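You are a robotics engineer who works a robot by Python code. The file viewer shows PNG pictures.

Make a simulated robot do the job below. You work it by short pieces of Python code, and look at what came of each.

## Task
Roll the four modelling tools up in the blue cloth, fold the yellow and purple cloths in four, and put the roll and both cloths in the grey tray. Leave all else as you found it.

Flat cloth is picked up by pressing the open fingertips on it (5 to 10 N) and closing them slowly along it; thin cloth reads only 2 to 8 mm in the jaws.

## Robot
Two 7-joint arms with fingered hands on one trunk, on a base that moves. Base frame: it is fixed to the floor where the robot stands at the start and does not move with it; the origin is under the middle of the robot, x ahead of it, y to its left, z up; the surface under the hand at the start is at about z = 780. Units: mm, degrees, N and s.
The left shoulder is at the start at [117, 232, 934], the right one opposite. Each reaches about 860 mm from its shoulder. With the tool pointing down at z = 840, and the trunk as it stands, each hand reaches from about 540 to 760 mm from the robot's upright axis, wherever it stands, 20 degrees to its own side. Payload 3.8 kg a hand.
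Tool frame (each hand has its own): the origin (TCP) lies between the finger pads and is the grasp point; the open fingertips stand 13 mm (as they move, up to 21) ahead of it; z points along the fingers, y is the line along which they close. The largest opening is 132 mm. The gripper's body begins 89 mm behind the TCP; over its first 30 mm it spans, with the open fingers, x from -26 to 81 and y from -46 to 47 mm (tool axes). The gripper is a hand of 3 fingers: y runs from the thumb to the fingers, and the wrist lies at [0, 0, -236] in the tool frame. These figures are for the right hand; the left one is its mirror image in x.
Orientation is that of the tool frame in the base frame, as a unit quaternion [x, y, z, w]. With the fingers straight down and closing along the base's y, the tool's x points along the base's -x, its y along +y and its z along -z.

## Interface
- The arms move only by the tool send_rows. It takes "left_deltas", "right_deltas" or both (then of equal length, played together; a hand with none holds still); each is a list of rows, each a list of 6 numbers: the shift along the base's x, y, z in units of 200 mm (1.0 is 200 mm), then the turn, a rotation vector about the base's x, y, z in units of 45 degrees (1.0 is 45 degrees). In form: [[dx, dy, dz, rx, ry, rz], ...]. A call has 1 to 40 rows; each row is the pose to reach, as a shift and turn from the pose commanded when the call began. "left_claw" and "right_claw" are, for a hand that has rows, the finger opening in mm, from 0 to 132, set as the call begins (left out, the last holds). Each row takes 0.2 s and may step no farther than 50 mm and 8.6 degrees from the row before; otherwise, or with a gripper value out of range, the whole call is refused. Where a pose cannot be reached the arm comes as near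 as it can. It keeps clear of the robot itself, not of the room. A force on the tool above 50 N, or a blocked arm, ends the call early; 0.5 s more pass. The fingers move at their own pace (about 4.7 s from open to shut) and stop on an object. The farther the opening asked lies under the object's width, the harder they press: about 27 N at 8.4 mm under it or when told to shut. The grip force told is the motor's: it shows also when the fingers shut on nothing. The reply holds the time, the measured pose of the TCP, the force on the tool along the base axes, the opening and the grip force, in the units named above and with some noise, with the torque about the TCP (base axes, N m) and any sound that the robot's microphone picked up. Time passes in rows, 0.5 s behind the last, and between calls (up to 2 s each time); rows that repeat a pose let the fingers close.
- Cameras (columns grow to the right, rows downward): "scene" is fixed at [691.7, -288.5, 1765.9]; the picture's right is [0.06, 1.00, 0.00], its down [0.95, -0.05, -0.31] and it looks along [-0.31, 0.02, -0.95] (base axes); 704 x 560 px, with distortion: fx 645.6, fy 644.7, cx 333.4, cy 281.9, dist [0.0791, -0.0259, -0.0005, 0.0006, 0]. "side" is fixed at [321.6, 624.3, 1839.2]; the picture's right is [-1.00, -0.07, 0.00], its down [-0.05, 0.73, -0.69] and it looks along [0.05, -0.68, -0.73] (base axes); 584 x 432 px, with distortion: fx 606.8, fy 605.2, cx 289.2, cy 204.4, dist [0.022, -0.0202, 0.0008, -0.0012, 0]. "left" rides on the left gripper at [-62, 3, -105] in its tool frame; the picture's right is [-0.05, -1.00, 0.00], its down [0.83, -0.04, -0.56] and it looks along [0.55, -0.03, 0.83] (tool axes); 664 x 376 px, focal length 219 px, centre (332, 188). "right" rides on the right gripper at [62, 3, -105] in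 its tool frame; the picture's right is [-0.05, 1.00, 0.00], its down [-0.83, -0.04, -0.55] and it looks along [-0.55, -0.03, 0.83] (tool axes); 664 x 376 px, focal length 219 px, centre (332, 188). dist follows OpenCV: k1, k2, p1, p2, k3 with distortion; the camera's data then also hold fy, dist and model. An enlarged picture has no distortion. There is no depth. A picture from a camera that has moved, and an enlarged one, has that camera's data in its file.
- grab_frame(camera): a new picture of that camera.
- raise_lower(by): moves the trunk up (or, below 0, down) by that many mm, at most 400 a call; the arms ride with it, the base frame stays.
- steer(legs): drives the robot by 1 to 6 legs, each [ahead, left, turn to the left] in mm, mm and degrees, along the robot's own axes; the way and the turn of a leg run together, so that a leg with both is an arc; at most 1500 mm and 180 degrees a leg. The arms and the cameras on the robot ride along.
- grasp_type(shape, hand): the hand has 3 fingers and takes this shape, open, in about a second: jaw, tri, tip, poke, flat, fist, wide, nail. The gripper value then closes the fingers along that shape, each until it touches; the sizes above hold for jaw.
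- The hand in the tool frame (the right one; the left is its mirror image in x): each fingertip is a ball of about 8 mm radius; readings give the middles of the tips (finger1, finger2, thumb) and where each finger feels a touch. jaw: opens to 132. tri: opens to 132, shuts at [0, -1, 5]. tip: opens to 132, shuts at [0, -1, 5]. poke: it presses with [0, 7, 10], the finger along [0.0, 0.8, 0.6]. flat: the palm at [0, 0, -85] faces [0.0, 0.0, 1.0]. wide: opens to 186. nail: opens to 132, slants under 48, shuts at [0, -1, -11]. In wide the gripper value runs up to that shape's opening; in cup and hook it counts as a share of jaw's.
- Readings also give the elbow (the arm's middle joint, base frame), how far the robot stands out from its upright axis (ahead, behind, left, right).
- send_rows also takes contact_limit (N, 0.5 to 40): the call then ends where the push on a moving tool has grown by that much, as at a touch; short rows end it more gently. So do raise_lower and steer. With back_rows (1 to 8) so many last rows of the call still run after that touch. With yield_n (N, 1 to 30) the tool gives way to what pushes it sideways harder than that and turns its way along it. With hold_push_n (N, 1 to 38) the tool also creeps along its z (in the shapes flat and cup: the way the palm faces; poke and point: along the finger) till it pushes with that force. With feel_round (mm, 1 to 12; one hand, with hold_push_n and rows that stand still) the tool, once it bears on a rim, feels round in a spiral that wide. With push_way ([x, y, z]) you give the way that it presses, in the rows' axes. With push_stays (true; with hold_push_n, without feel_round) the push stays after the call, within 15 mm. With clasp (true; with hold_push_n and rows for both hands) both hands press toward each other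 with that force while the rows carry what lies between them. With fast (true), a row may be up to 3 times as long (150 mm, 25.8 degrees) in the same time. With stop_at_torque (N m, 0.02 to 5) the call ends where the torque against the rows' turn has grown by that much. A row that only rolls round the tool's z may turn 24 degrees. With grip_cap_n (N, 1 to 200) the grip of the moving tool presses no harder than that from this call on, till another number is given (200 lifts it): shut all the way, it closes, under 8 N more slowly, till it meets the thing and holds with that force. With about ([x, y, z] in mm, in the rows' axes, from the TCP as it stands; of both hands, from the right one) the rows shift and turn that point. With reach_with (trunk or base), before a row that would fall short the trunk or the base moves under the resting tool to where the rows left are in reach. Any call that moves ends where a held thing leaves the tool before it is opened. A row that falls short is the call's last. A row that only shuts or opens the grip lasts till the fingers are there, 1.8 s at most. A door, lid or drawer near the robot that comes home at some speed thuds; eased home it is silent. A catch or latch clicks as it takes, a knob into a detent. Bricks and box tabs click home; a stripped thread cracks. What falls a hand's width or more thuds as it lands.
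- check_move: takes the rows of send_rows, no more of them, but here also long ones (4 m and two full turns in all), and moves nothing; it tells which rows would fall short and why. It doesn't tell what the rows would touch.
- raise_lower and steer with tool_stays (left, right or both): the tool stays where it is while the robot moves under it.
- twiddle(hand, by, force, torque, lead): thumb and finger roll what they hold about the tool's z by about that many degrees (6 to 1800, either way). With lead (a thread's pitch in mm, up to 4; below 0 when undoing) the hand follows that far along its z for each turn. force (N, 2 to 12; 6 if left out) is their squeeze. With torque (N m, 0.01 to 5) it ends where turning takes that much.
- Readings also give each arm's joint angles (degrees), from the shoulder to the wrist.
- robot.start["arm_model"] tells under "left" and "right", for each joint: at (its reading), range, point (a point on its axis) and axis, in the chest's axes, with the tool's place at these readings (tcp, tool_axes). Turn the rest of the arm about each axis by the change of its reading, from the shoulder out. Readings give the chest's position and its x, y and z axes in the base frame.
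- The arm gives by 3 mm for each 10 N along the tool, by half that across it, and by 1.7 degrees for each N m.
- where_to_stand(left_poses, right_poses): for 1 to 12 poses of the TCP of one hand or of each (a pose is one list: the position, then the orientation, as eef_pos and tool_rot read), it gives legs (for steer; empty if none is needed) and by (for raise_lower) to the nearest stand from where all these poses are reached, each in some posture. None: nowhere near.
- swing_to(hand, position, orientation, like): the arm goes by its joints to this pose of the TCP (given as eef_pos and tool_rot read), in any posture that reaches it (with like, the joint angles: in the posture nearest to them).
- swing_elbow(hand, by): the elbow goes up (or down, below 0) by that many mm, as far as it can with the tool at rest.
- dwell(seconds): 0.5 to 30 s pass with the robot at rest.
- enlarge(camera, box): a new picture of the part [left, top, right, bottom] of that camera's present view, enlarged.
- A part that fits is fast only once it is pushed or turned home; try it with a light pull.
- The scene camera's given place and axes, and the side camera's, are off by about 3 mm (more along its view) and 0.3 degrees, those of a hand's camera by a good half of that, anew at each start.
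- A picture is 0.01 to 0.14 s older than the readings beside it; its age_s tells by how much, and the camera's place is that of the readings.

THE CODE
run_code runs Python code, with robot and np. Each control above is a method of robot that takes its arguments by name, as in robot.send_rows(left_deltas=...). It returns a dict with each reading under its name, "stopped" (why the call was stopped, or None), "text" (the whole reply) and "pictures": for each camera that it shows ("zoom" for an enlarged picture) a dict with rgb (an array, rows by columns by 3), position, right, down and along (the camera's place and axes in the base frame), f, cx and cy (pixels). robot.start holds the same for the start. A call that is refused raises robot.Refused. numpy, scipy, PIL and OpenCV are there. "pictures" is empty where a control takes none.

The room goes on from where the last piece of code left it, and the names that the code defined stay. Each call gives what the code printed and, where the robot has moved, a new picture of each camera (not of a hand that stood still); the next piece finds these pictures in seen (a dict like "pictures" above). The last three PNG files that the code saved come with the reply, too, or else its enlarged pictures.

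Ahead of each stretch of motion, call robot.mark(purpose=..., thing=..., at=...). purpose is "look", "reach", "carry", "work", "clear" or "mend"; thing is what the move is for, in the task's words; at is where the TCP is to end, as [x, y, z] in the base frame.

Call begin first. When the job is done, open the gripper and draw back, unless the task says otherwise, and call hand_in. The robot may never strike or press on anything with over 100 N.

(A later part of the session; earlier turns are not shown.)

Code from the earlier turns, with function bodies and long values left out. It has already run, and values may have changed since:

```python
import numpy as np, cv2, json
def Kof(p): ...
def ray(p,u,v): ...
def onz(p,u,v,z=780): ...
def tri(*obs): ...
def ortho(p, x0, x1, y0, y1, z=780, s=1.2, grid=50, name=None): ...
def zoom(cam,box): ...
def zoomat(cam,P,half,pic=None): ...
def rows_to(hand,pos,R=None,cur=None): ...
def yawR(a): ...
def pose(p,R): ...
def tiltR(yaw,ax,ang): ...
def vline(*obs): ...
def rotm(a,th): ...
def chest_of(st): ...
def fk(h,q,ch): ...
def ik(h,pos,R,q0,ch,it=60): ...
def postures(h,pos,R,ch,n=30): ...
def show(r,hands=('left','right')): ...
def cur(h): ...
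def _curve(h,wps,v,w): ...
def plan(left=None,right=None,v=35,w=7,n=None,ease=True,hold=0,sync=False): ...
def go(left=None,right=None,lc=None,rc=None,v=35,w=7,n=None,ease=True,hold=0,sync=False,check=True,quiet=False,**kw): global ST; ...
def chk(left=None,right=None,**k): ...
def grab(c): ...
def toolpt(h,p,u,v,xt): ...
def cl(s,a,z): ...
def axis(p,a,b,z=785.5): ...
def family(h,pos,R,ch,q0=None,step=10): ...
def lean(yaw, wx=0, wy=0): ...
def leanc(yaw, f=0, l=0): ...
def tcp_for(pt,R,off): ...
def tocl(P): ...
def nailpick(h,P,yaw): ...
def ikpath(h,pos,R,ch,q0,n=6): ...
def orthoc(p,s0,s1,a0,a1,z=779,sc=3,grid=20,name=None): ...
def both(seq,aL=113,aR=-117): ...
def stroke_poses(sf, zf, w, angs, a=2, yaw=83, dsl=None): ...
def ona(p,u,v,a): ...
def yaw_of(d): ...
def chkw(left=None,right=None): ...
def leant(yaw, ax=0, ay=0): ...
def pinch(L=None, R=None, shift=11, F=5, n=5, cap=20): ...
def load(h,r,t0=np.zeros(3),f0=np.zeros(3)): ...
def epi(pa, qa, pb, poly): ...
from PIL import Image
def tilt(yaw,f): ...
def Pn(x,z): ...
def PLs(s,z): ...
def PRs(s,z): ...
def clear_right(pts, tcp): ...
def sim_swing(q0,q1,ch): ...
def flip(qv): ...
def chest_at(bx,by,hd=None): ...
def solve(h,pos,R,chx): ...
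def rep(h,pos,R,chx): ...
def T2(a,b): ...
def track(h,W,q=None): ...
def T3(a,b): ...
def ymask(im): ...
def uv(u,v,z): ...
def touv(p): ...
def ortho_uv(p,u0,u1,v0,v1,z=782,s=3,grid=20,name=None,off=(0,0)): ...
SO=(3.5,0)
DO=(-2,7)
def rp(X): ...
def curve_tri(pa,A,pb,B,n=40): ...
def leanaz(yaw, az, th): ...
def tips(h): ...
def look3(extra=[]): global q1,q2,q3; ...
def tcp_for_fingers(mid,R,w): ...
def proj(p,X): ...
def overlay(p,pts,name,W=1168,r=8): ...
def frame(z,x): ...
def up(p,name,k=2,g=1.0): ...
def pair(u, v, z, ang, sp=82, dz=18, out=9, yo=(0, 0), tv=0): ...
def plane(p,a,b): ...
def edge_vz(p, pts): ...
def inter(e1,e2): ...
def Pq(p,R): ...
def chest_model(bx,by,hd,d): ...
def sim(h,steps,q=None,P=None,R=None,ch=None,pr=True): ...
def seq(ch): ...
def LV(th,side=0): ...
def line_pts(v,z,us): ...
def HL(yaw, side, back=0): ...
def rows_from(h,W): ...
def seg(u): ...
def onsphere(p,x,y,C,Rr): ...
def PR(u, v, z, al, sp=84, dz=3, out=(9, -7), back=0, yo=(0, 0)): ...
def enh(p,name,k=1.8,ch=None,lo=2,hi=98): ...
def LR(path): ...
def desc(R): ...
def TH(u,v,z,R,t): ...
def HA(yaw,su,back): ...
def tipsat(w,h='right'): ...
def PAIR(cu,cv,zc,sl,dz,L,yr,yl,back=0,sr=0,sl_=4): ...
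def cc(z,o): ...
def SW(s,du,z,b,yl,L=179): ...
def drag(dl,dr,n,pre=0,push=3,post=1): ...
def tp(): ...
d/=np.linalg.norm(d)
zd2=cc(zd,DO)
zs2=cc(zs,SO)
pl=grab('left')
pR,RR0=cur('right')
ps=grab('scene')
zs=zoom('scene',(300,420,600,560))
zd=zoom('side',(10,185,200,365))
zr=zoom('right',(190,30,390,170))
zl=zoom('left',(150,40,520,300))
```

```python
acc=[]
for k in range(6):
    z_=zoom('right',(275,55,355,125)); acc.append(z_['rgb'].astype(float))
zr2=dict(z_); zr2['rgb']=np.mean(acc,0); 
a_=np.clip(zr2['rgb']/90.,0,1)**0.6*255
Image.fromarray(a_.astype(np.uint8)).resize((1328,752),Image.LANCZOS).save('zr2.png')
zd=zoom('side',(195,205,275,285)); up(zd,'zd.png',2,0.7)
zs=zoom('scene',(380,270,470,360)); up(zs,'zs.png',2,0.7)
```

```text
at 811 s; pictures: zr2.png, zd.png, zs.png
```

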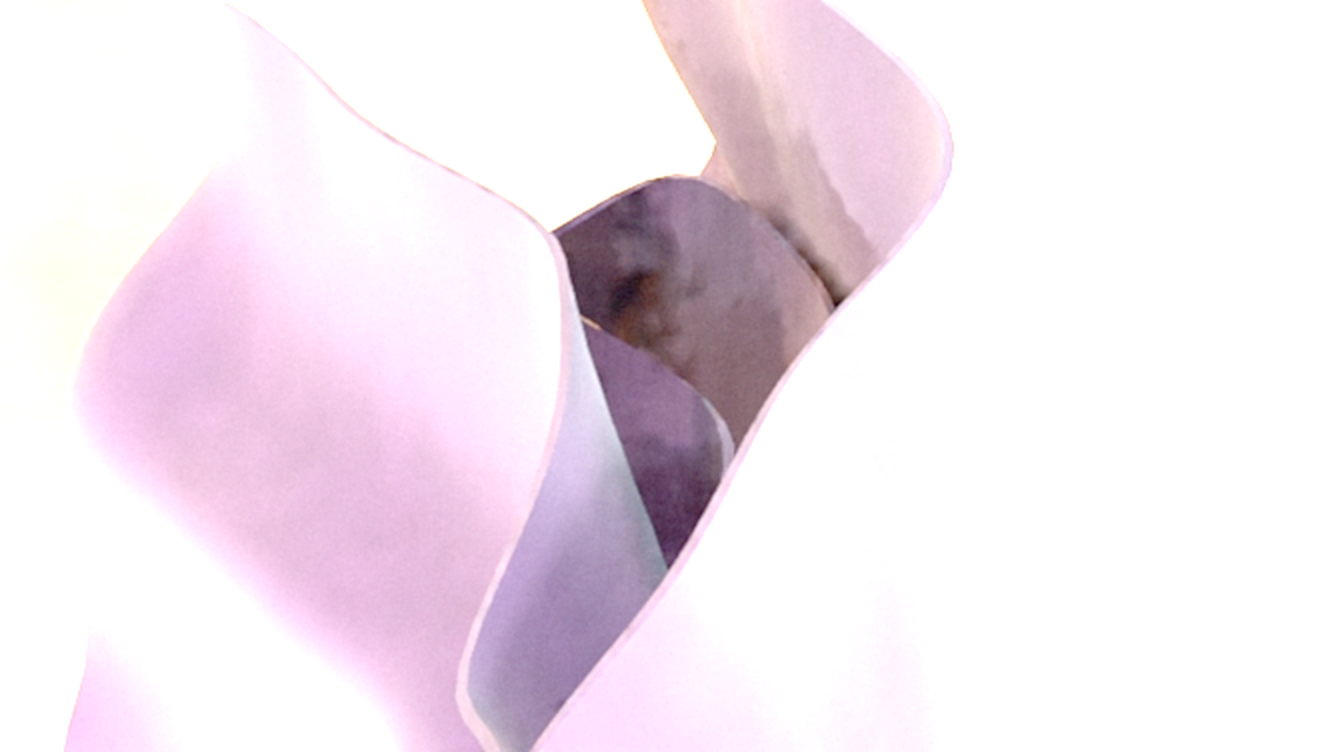

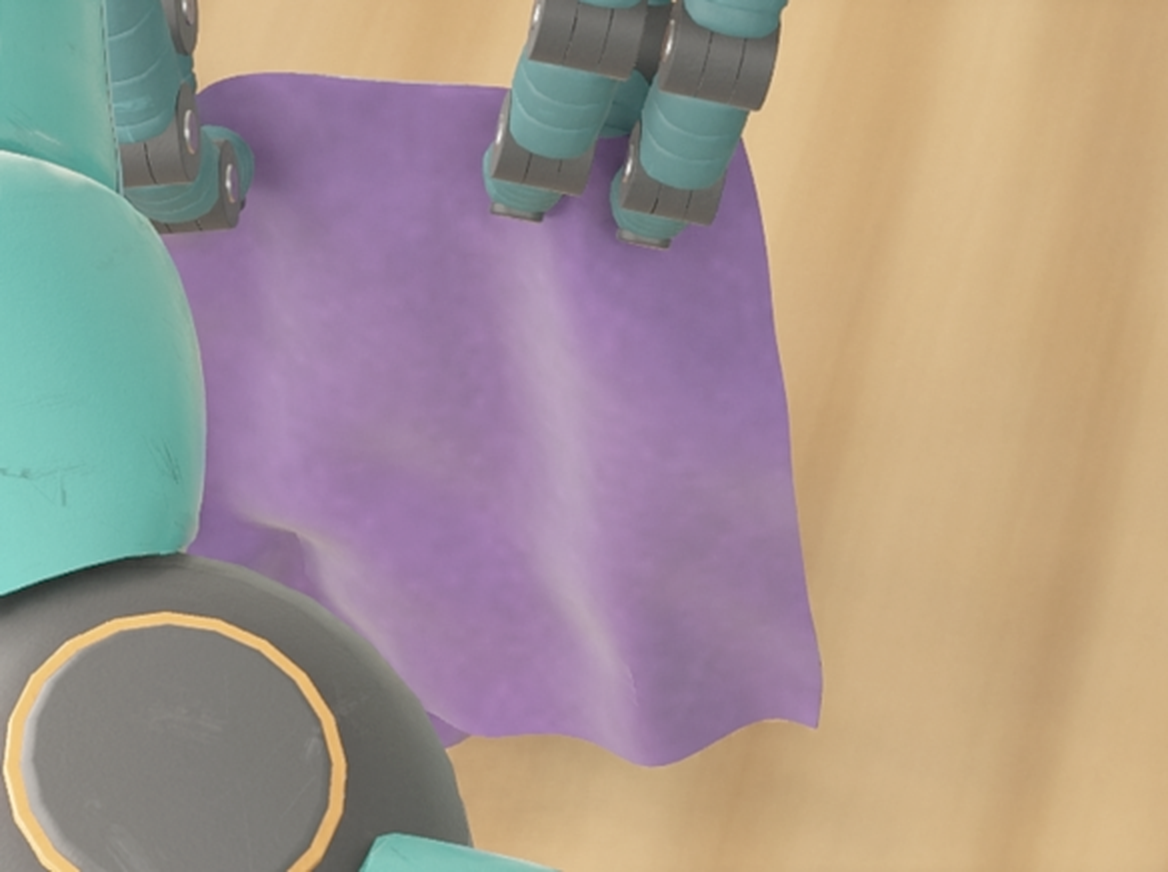

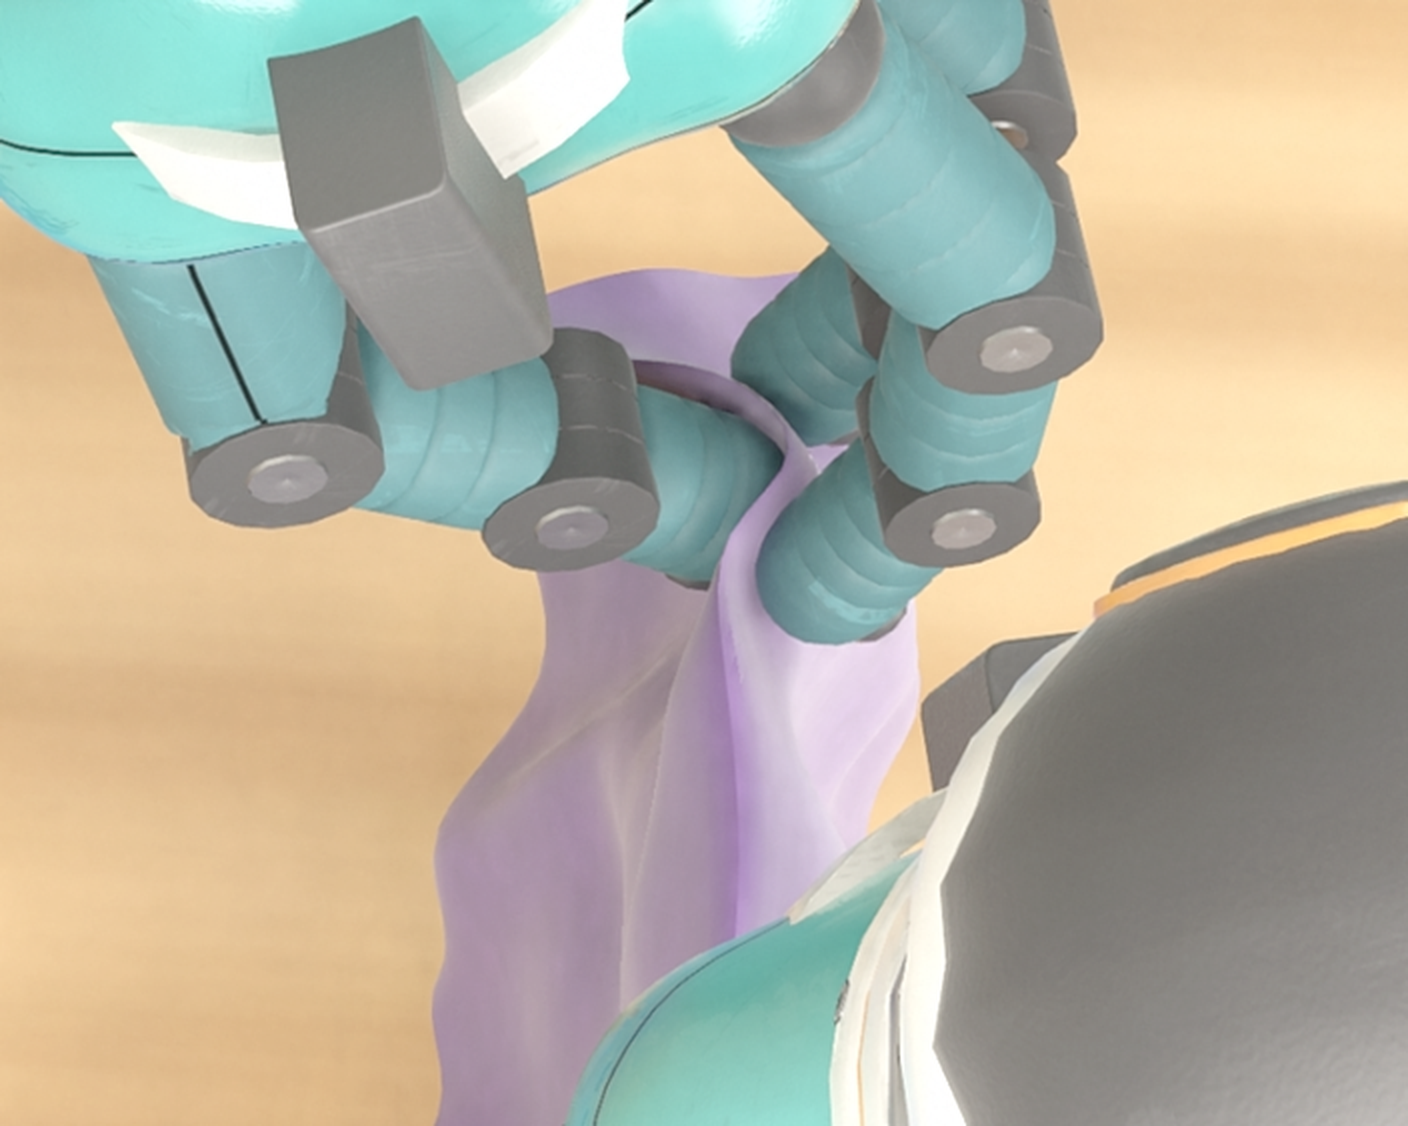

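```python
def proj(p,X):
    D=np.array(X)-np.array(p['position']); a=D@np.array(p['along'])
    return np.array([p['cx']+p['f']*(D@np.array(p['right']))/a,p['cy']+p.get('fy',p['f'])*(D@np.array(p['down']))/a])
print('cam',touv(zr2['position']),zr2['position'][2])
for nm,(x,y) in dict(hemtop=(835,310),mid=(770,222),apex=(690,178),end=(555,230),rb0=(735,450),rb1=(580,320),rtop=(225,5),rtopbend=(555,240),ltopbend=(950,150),peek=(712,160)).items():
    print(nm,[(z,touv(onz(zr2,x/2,y/2,z)).round(0).tolist()) for z in (820,840,860,880,900)])
zd2=cc(zd,DO)
print('left top corner',rp(tri((zr,790/2,-3/2),(zd2,820/2,727/2))))
print('left lower bulge',rp(tri((zr,826/2,208/2),(zd2,655/2,765/2))))
```

```text
cam [121.5088  96.1344] 1036.9
hemtop [(820, [231.0, 179.0]), (840, [221.0, 172.0]), (860, [211.0, 164.0]), (880, [201.0, 156.0]), (900, [191.0, 149.0])]
mid [(820, [223.0, 171.0]), (840, [213.0, 164.0]), (860, [204.0, 158.0]), (880, [195.0, 151.0]), (900, [185.0, 144.0])]
apex [(820, [214.0, 168.0]), (840, [205.0, 161.0]), (860, [197.0, 155.0]), (880, [188.0, 148.0]), (900, [180.0, 142.0])]
end [(820, [201.0, 173.0]), (840, [194.0, 166.0]), (860, [187.0, 159.0]), (880, [179.0, 152.0]), (900, [172.0, 145.0])]
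rb0 [(820, [223.0, 193.0]), (840, [213.0, 184.0]), (860, [204.0, 175.0]), (880, [195.0, 166.0]), (900, [185.0, 158.0])]
rb1 [(820, [205.0, 181.0]), (840, [197.0, 173.0]), (860, [189.0, 165.0]), (880, [182.0, 158.0]), (900, [174.0, 150.0])]
rtop [(820, [171.0, 157.0]), (840, [167.0, 152.0]), (860, [162.0, 146.0]), (880, [157.0, 140.0]), (900, [153.0, 135.0])]
rtopbend [(820, [201.0, 174.0]), (840, [194.0, 167.0]), (860, [187.0, 160.0]), (880, [179.0, 153.0]), (900, [172.0, 145.0])]
ltopbend [(820, [240.0, 164.0]), (840, [229.0, 158.0]), (860, [218.0, 151.0]), (880, [207.0, 145.0]), (900, [196.0, 139.0])]
peek [(820, [216.0, 166.0]), (840, [207.0, 160.0]), (860, [198.0, 153.0]), (880, [190.0, 147.0]), (900, [181.0, 140.0])]
left top corner ([201.0, 133.0], np.float64(830.7), [1.1, 1.1])
left lower bulge ([213.0, 163.0], np.float64(827.4), [0.5, 0.5])
at 811 s; pictures: none, as the robot has not moved
```

```python
pR1,_=cur('right')
r=go(None,[(pR1+d*1.5,HA(5,-13,19))],w=5,hold=1)
def avgzoom(cam,box,n=5):
    acc=[]
    for k in range(n):
        z_=zoom(cam,box); acc.append(z_['rgb'].astype(float))
    z_=dict(z_); z_['rgb']=np.mean(acc,0); return z_
def save(z_,name,top=255.,g=0.6,k=2):
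    a_=np.clip(z_['rgb']/top,0,1)**g*255
    Image.fromarray(a_.astype(np.uint8)).resize((int(a_.shape[1]*k),int(a_.shape[0]*k)),Image.LANCZOS).save(name)
zr3=avgzoom('right',(240,35,390,165)); save(zr3,'zr.png',160,0.6)
zd3=zoom('side',(195,205,275,285)); up(zd3,'zd.png',2,0.7)
```

```text
t 812.1 stopped None
right pos [476.3, -155.0, 959.1] z [ 0.35  0.18 -0.92] y [-0.11  0.98  0.15] w 0.0 gf 19.9 F [-0.2, 0.3, -0.7] elb [285.1, -471.1, 1131.2] q [137, 79, -69, 129, -76, 80, 159]
  >> ["right joints allow a turn about the tool's z of: [10.0, -330.0]", 'stops so far: 2']
at 812 s; pictures: scene, right, side, zr.png, zd.png
```

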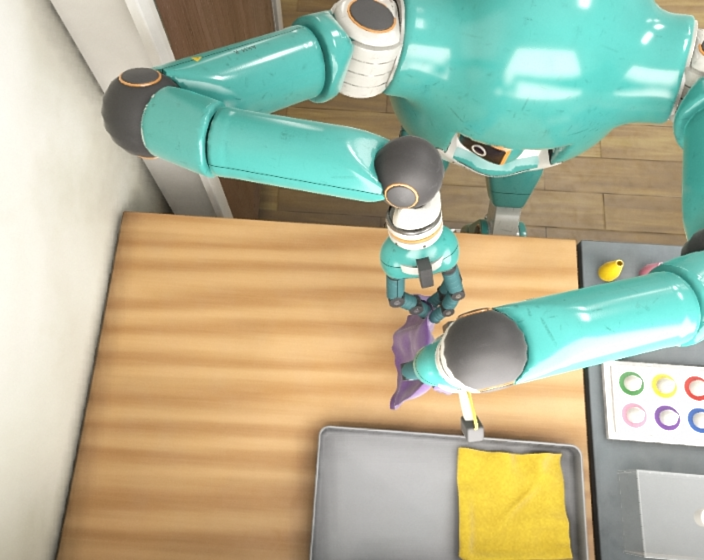

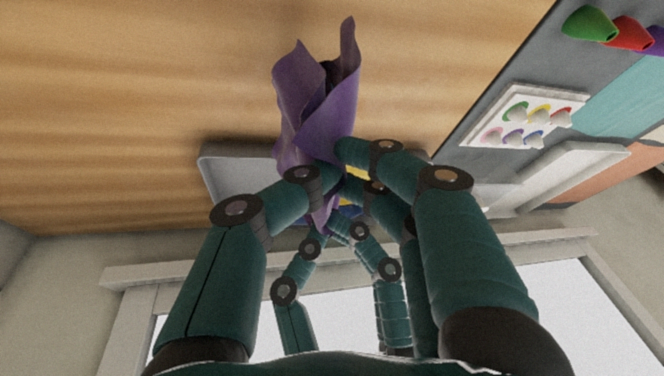

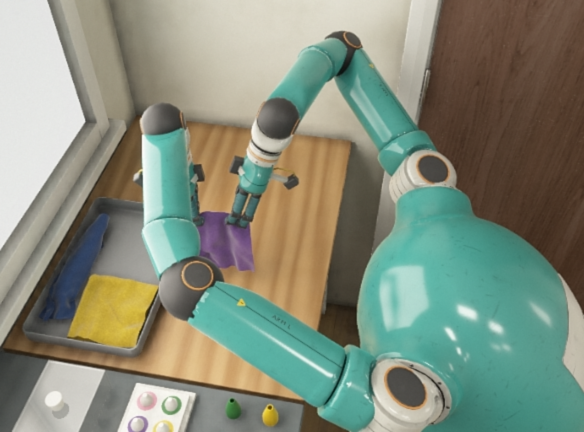

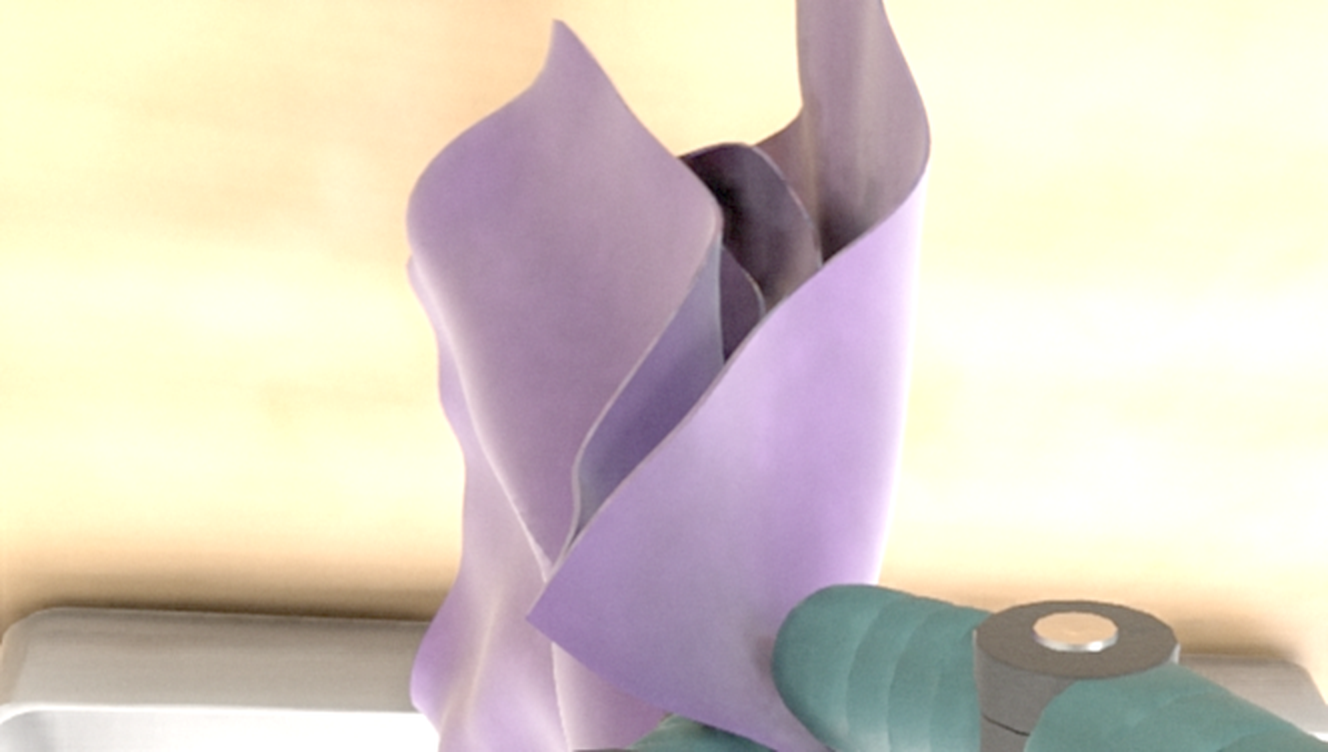

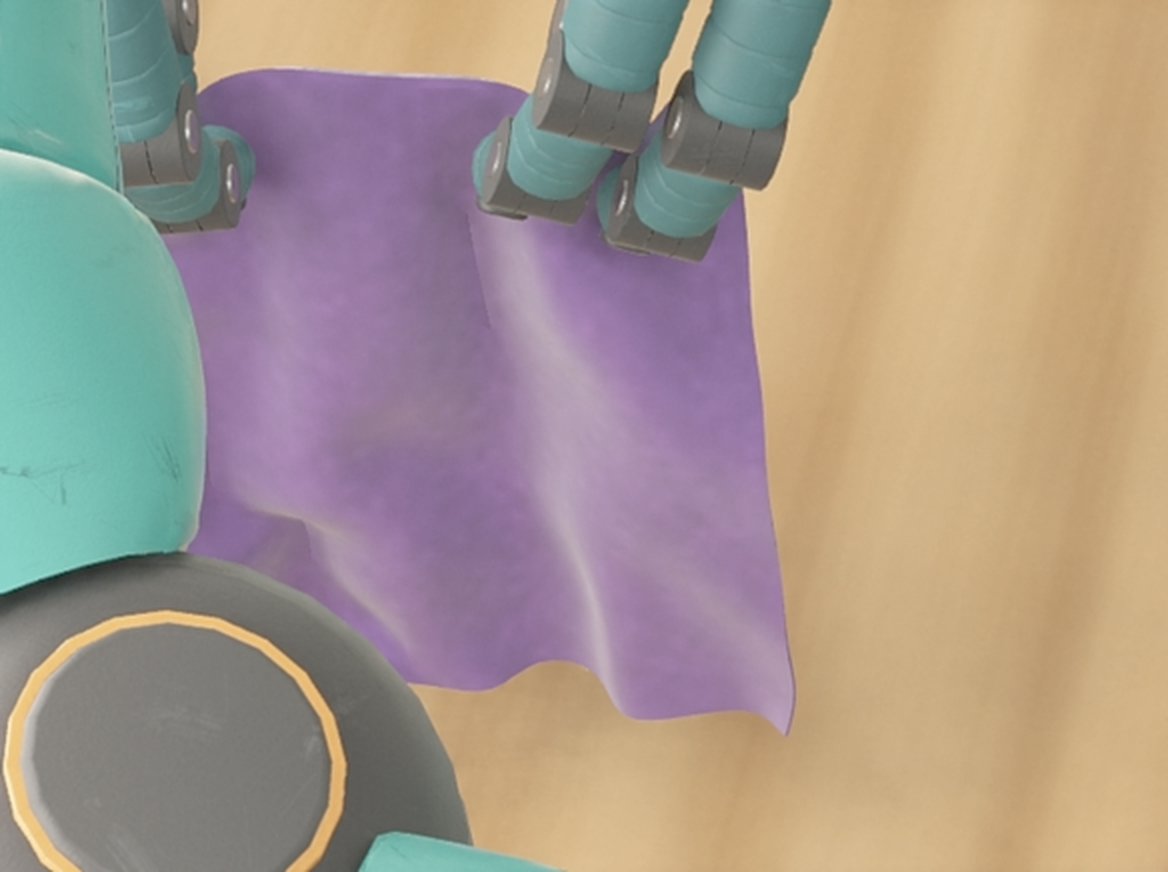

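```python
def PV(cu,cv,z,al,sp=82.5,out=6,roll=0,dz=3):
    a=np.radians(al); e=np.array([np.sin(a),np.cos(a)]); s=np.array([np.cos(a),-np.sin(a)]); c=np.array([cu,cv])
    lL=e*out+s*roll; lR=-e*out+s*roll
    return (uv(*(c+e*sp/2),z-dz/2),HA(-6+al,lL[0],-lL[1])),(uv(*(c-e*sp/2),z+dz/2),HA(-5+al,lR[0],-lR[1]))
pL,_=cur('left'); pR,_=cur('right'); print(touv(pL),touv(pR),np.linalg.norm(pL-pR))
P=[PV(202,205,945,15,roll=-2),PV(204,203,922,16,roll=-2),PV(180,209,912,16,roll=-2),PV(152,216,905,16,roll=-2),PV(160,213,872,16),PV(166,211,838,16)]
WL=[p[0] for p in P]; WR=[p[1] for p in P]
track('right',WR); track('left',WL); chkw(WL,WR)
```

```text
[187.7441 255.8305] [172.0759 177.3946] 80.07783713362895
r [ 466. -135.  946.] err 0.0 [139, 66, -73, 118, -67, 91, 154] elb [ 338. -423. 1140.] clr 161
r [ 465. -133.  924.] err 0.1 [137, 66, -74, 121, -70, 89, 154] elb [ 341. -425. 1130.] clr 161
r [ 468. -158.  914.] err 0.1 [135, 70, -75, 122, -71, 88, 151] elb [ 327. -443. 1122.] clr 146
r [ 471. -186.  906.] err 0.1 [133, 75, -75, 122, -72, 88, 146] elb [ 309. -461. 1115.] clr 127
r [ 469. -178.  874.] err 0.1 [130, 72, -77, 125, -77, 86, 150] elb [ 322. -455. 1105.] clr 138
r [ 468. -172.  840.] err 0.1 [127, 70, -79, 127, -82, 83, 153] elb [ 331. -452. 1091.] clr 144
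l [ 548. -123.  944.] err 0.1 [139, 31, -75, 70, -68, 102, 2] elb [ 503.  157. 1120.] 
l [ 546. -120.  920.] err 0.0 [137, 32, -76, 73, -69, 99, 4] elb [ 509.  164. 1109.] 
l [ 549. -145.  910.] err 0.1 [137, 27, -77, 67, -70, 99, 2] elb [ 503.  138. 1103.] 
l [ 553. -173.  904.] err 0.2 [138, 21, -78, 58, -71, 99, -1] elb [ 491.  106. 1097.] 
l [ 551. -165.  870.] err 0.2 [134, 25, -78, 67, -72, 93, 2] elb [ 505.  129. 1081.] 
l [ 549. -159.  836.] err 0.1 [131, 26, -80, 70, -74, 90, 4] elb [ 512.  137. 1064.] 
every row is in reach
at 812 s; pictures: scene, side
```

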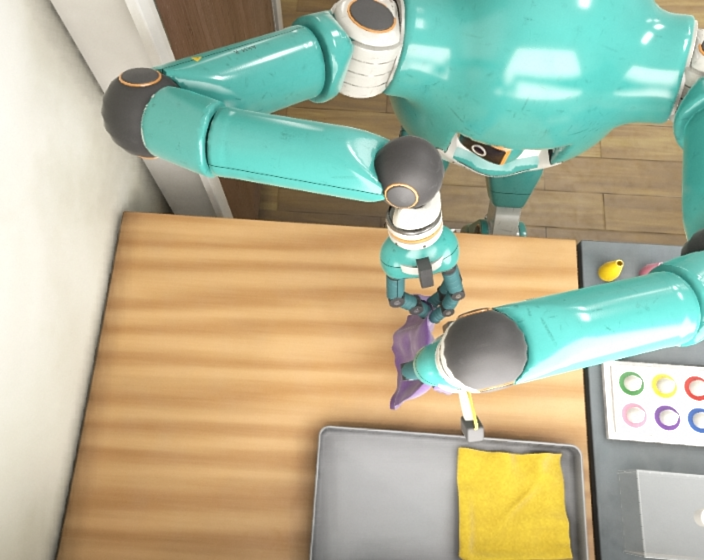

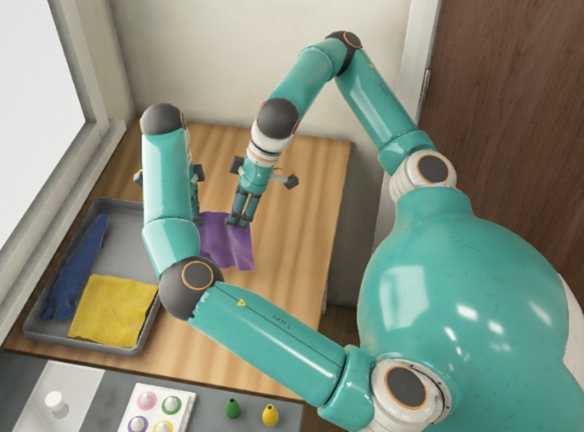

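```python
robot.mark(purpose='mend',thing='purple cloth',at=[float(x) for x in WR[-1][0]])
r=go(WL[:4],WR[:4],sync=True,v=13,w=4)
zr=avgzoom('right',(170,10,470,200),3); save(zr,'zr.png',200,0.6)
zl=zoom('left',(150,20,520,280)); up(zl,'zl.png',2,0.8)
zd=zoom('side',(170,190,290,300)); up(zd,'zd.png',2,0.8)
```

```text
t 815.3 stopped None
left pos [552.1, -173.7, 903.6] z [-0.11  0.02 -0.99] y [-0.17  0.98  0.04] w 0.0 gf 20.0 F [-0.6, 0.1, -0.5] elb [491.1, 104.1, 1097.0] q [138, 21, -77, 58, -71, 99, -1]
right pos [471.0, -185.8, 906.9] z [ 0.1   0.06 -0.99] y [-0.19  0.98  0.04] w 0.0 gf 19.7 F [-0.5, 0.5, -0.6] elb [307.9, -462.2, 1115.1] q [132, 75, -75, 122, -72, 88, 146]
  >> ["left joints allow a turn about the tool's z of: [170.0, -180.0]", "right joints allow a turn about the tool's z of: [30.0, -320.0]", 'stops so far: 2']
at 815 s; pictures: scene, right, left, side, zr.png, zl.png, zd.png
```

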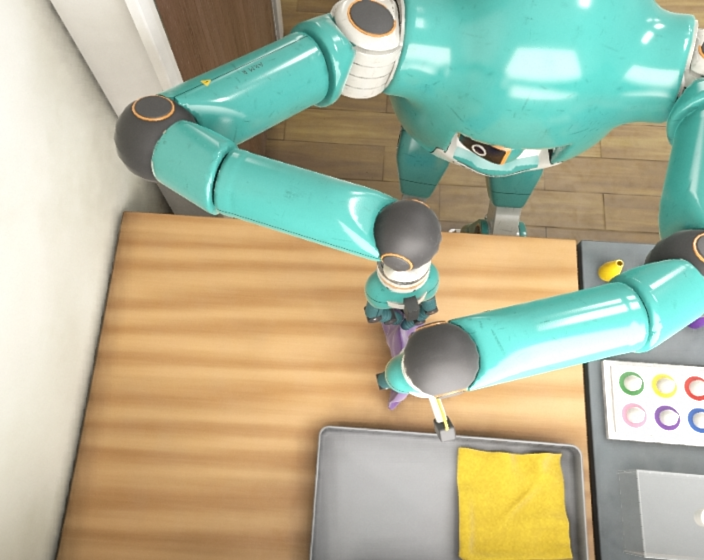

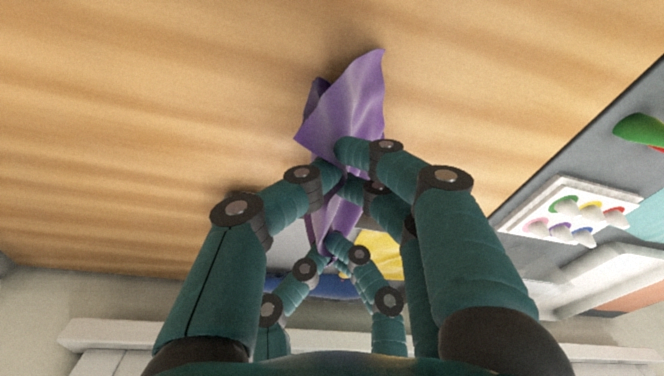

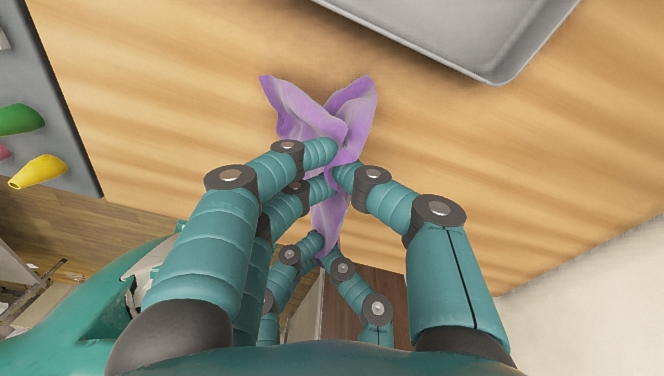

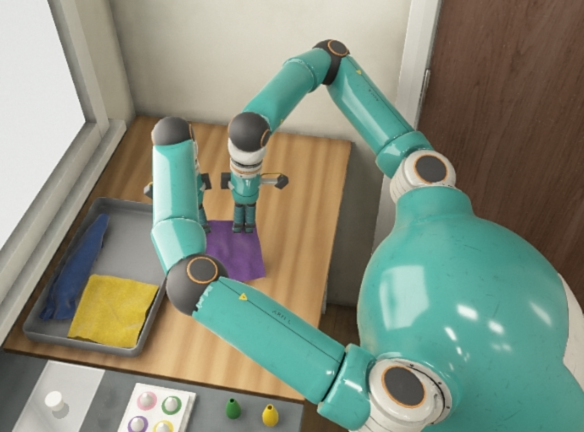

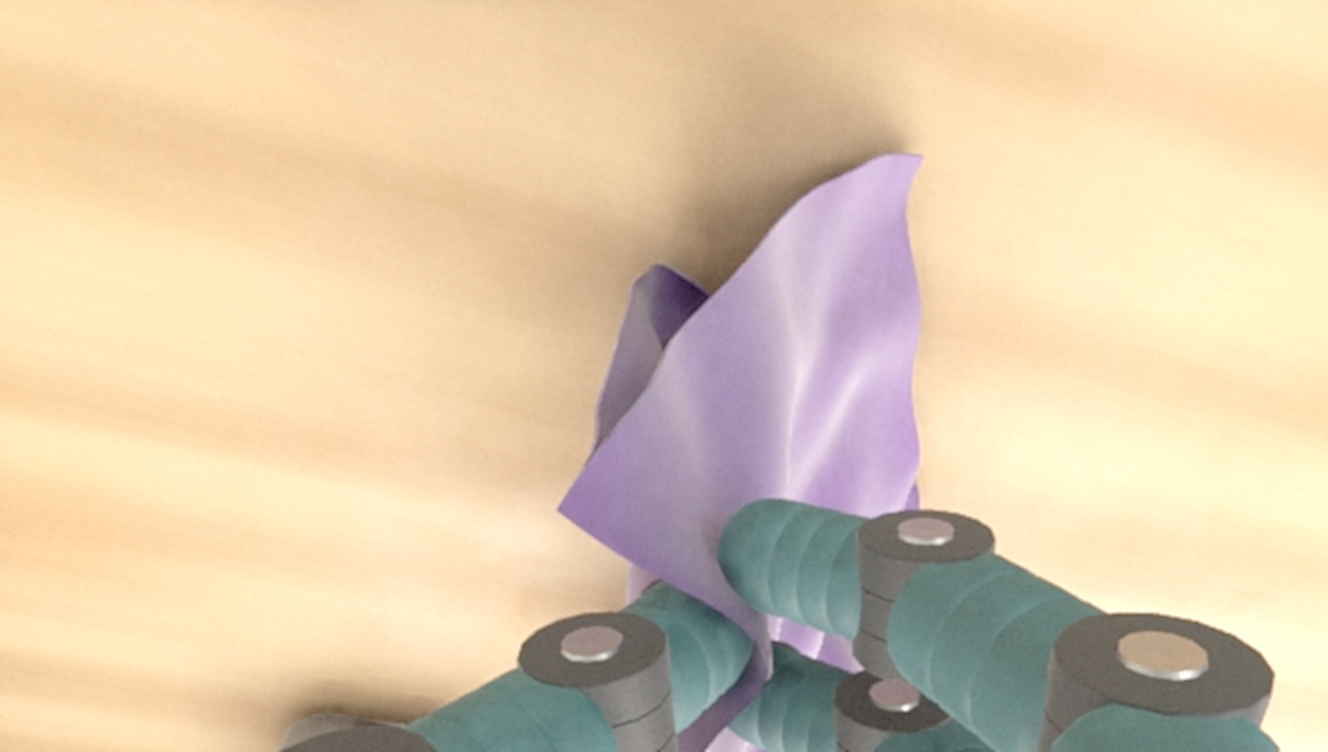

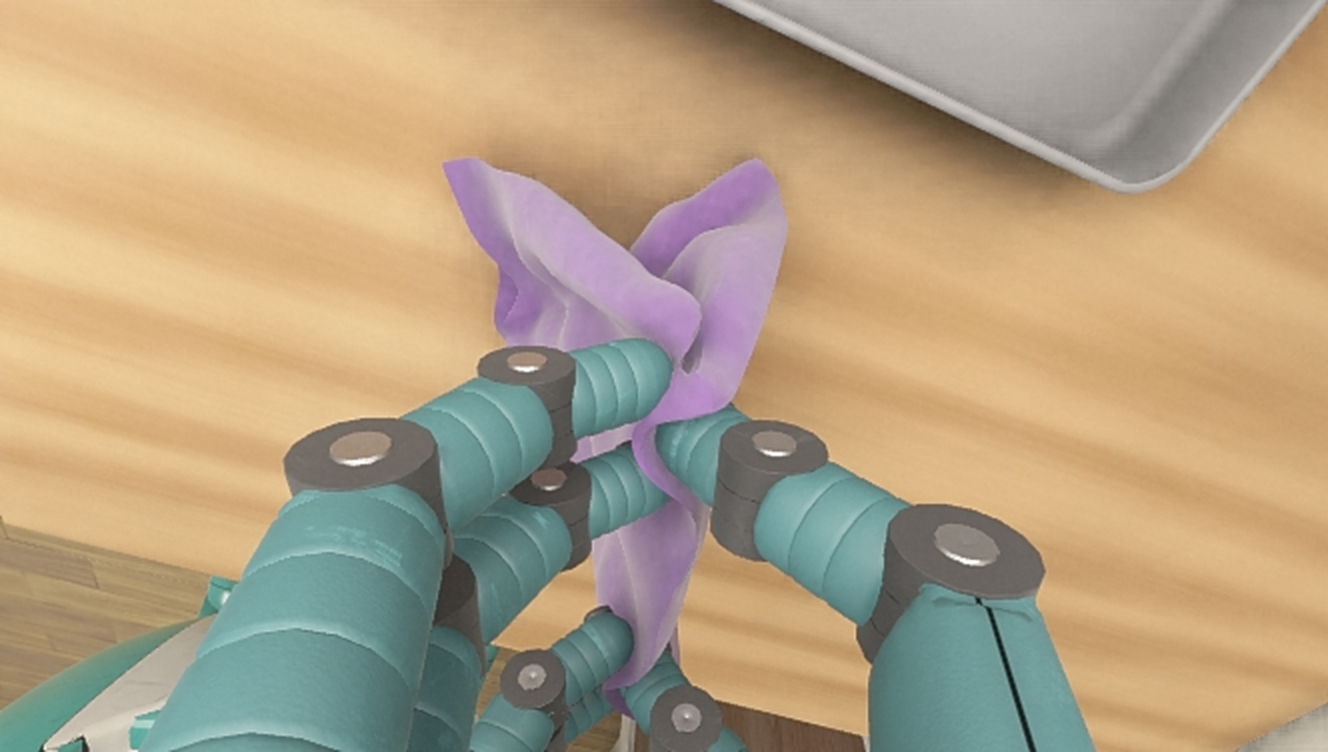

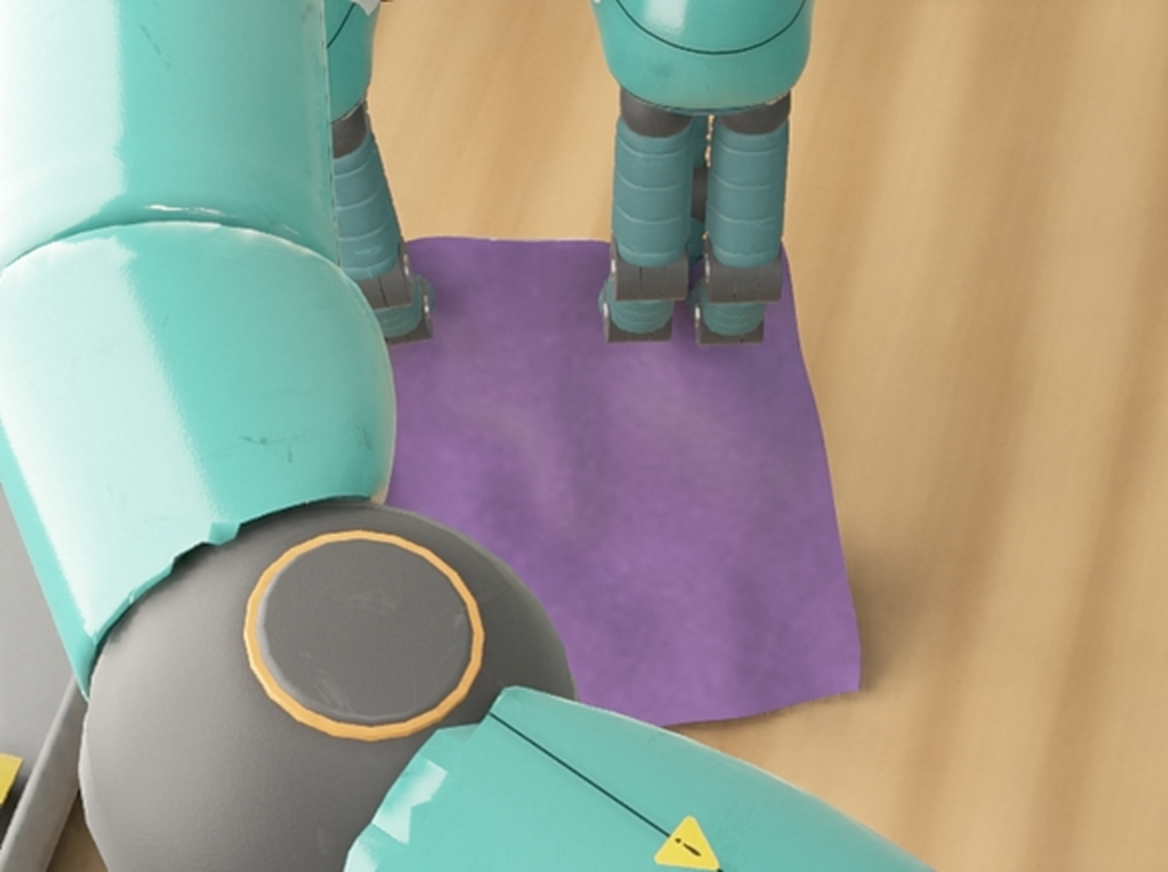

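```python
zs=zoom('scene',(360,290,450,420)); up(zs,'zs.png',2,0.7)
zr2=avgzoom('right',(280,55,350,125),4); save(zr2,'zr2.png',170,0.6)
for nm,(x,y) in dict(ltop=(921,156),rtop=(655,265),r2=(708,298),r3=(636,280)).items():
    print(nm,[(z,touv(onz(zr,x/2,y/2,z)).round(0).tolist()) for z in (781,790,800,815)])
for nm,(x,y) in dict(lfold=(443,163),rfold=(757,159)).items():
    print(nm,[(z,touv(onz(zl,x/2,y/2,z)).round(0).tolist()) for z in (781,790,800,815)])
print(touv(cur('left')[0]),touv(cur('right')[0]))
```

```text
ltop [(781, [179.0, 120.0]), (790, [177.0, 120.0]), (800, [174.0, 119.0]), (815, [170.0, 118.0])]
rtop [(781, [127.0, 157.0]), (790, [127.0, 155.0]), (800, [126.0, 153.0]), (815, [126.0, 149.0])]
r2 [(781, [141.0, 161.0]), (790, [140.0, 159.0]), (800, [139.0, 156.0]), (815, [137.0, 152.0])]
r3 [(781, [123.0, 161.0]), (790, [123.0, 159.0]), (800, [123.0, 157.0]), (815, [122.0, 153.0])]
lfold [(781, [239.0, 249.0]), (790, [237.0, 253.0]), (800, [234.0, 256.0]), (815, [230.0, 261.0])]
rfold [(781, [145.0, 286.0]), (790, [146.0, 288.0]), (800, [148.0, 289.0]), (815, [151.0, 292.0])]
[162.8489 254.8883] [140.8704 175.9254]
at 815 s; pictures: zs.png, zr2.png
```

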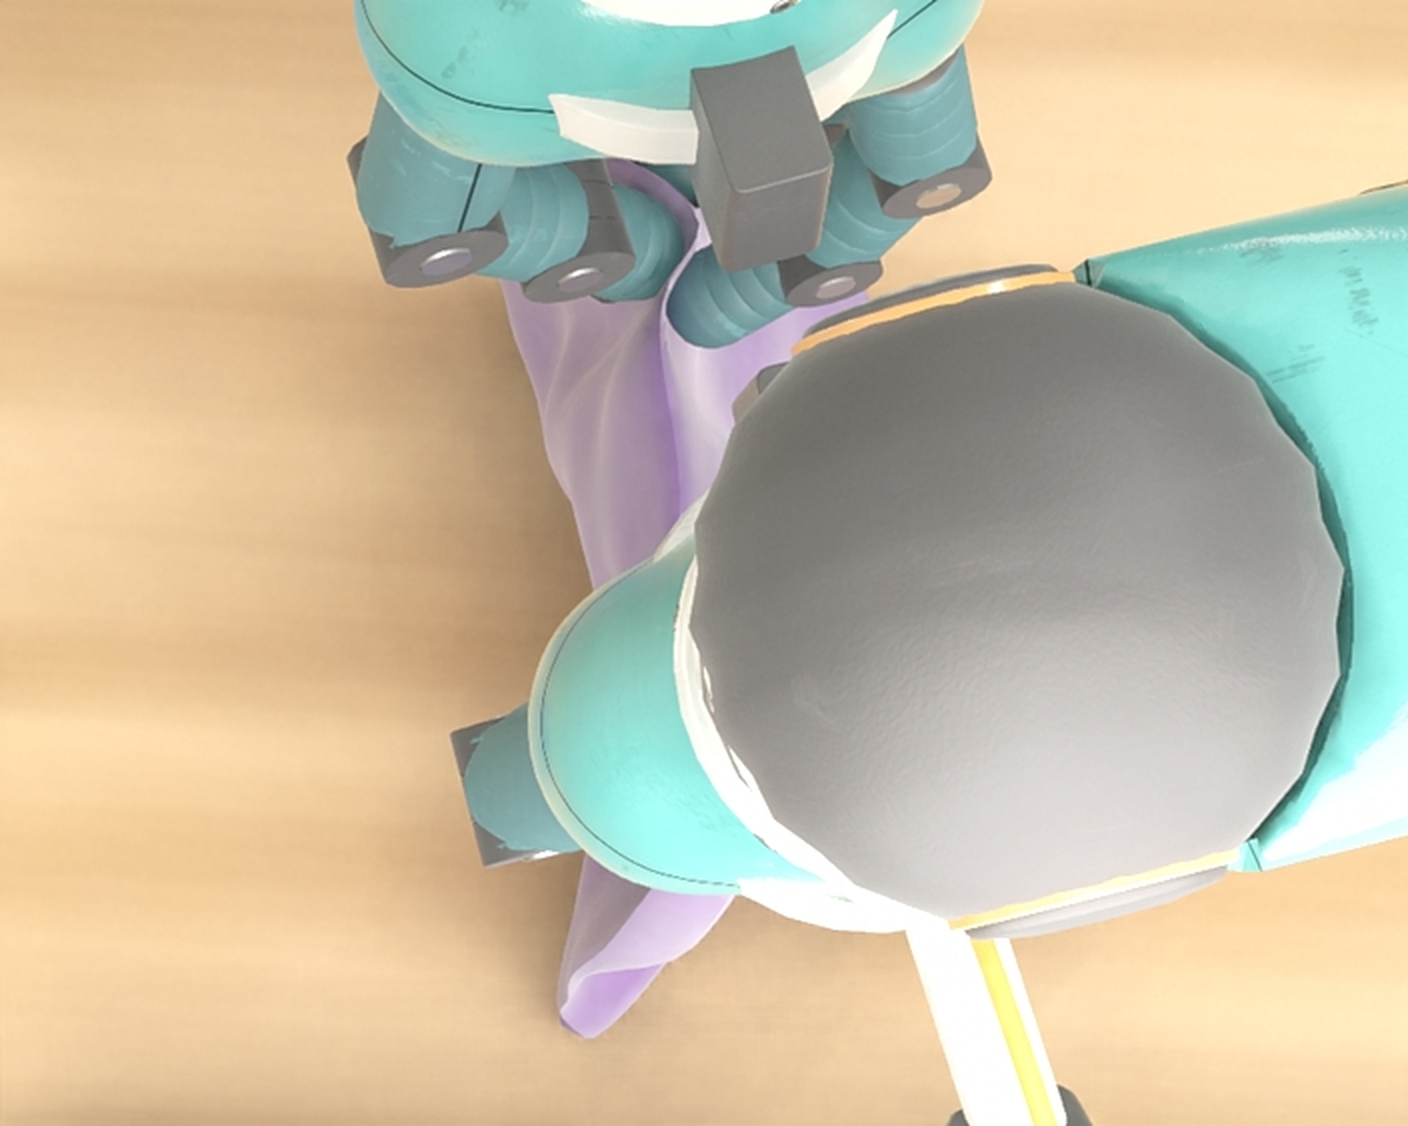

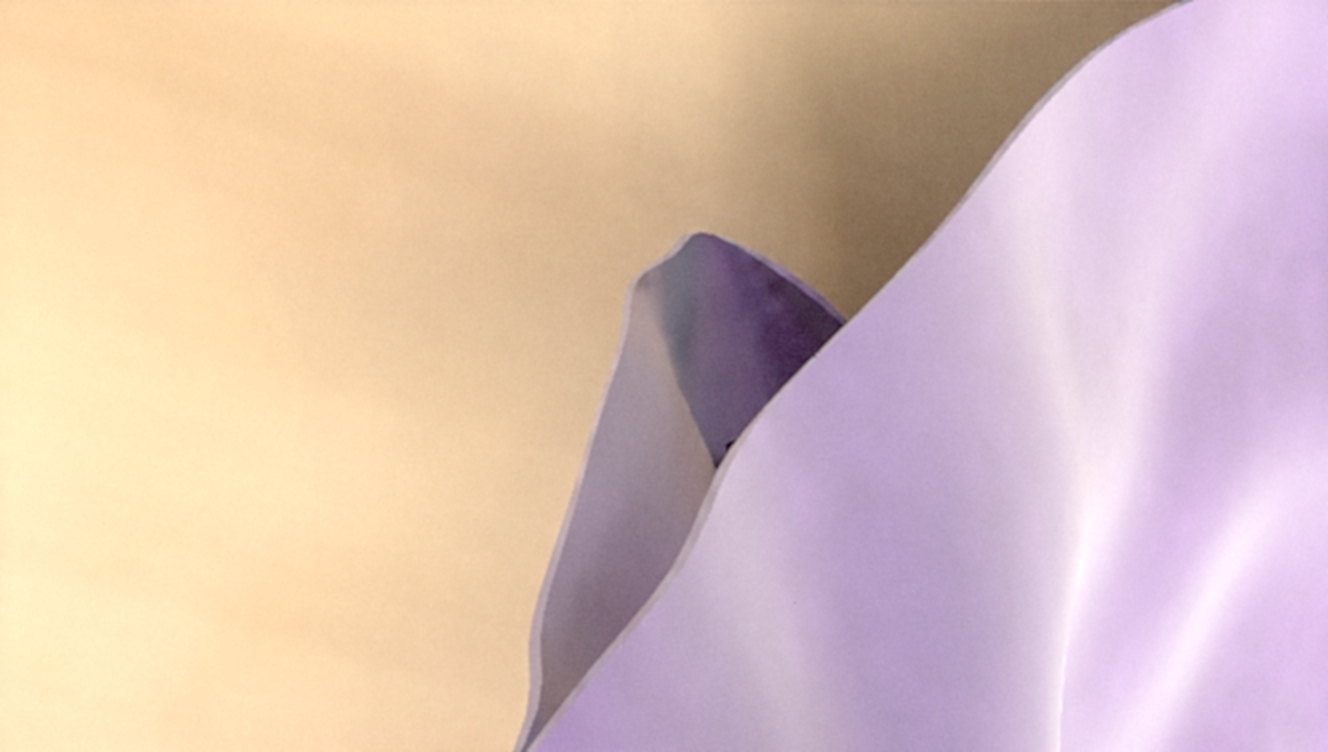

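```python
P=[PV(168,211,906,16,roll=0),PV(182,207,900,16,roll=0),PV(184,206,880,16)]
WL=[p[0] for p in P]; WR=[p[1] for p in P]
r=go(WL,WR,sync=True,v=11,w=4)
zr=avgzoom('right',(170,10,470,200),3); save(zr,'zr.png',200,0.6)
zl=zoom('left',(150,20,520,280)); up(zl,'zl.png',2,0.8)
zs=zoom('scene',(360,290,470,420)); up(zs,'zs.png',2,0.7)
```

```text
t 816.9 stopped None
left pos [547.6, -140.1, 878.5] z [-0.1  -0.01 -0.99] y [-0.17  0.99  0.  ] w 0.0 gf 20.1 F [-0.5, 0.2, -0.5] elb [513.0, 155.0, 1084.8] q [133, 30, -77, 74, -72, 94, 4]
right pos [465.4, -153.1, 881.4] z [ 0.11  0.02 -0.99] y [-0.19  0.98 -0.  ] w 0.0 gf 20.3 F [-0.2, 0.3, -0.1] elb [338.0, -438.1, 1109.8] q [132, 68, -76, 125, -76, 87, 155]
  >> ["left joints allow a turn about the tool's z of: [170.0, -200.0]", "right joints allow a turn about the tool's z of: [20.0, -330.0]", 'stops so far: 2']
at 817 s; pictures: scene, right, left, side, zr.png, zl.png, zs.png
```

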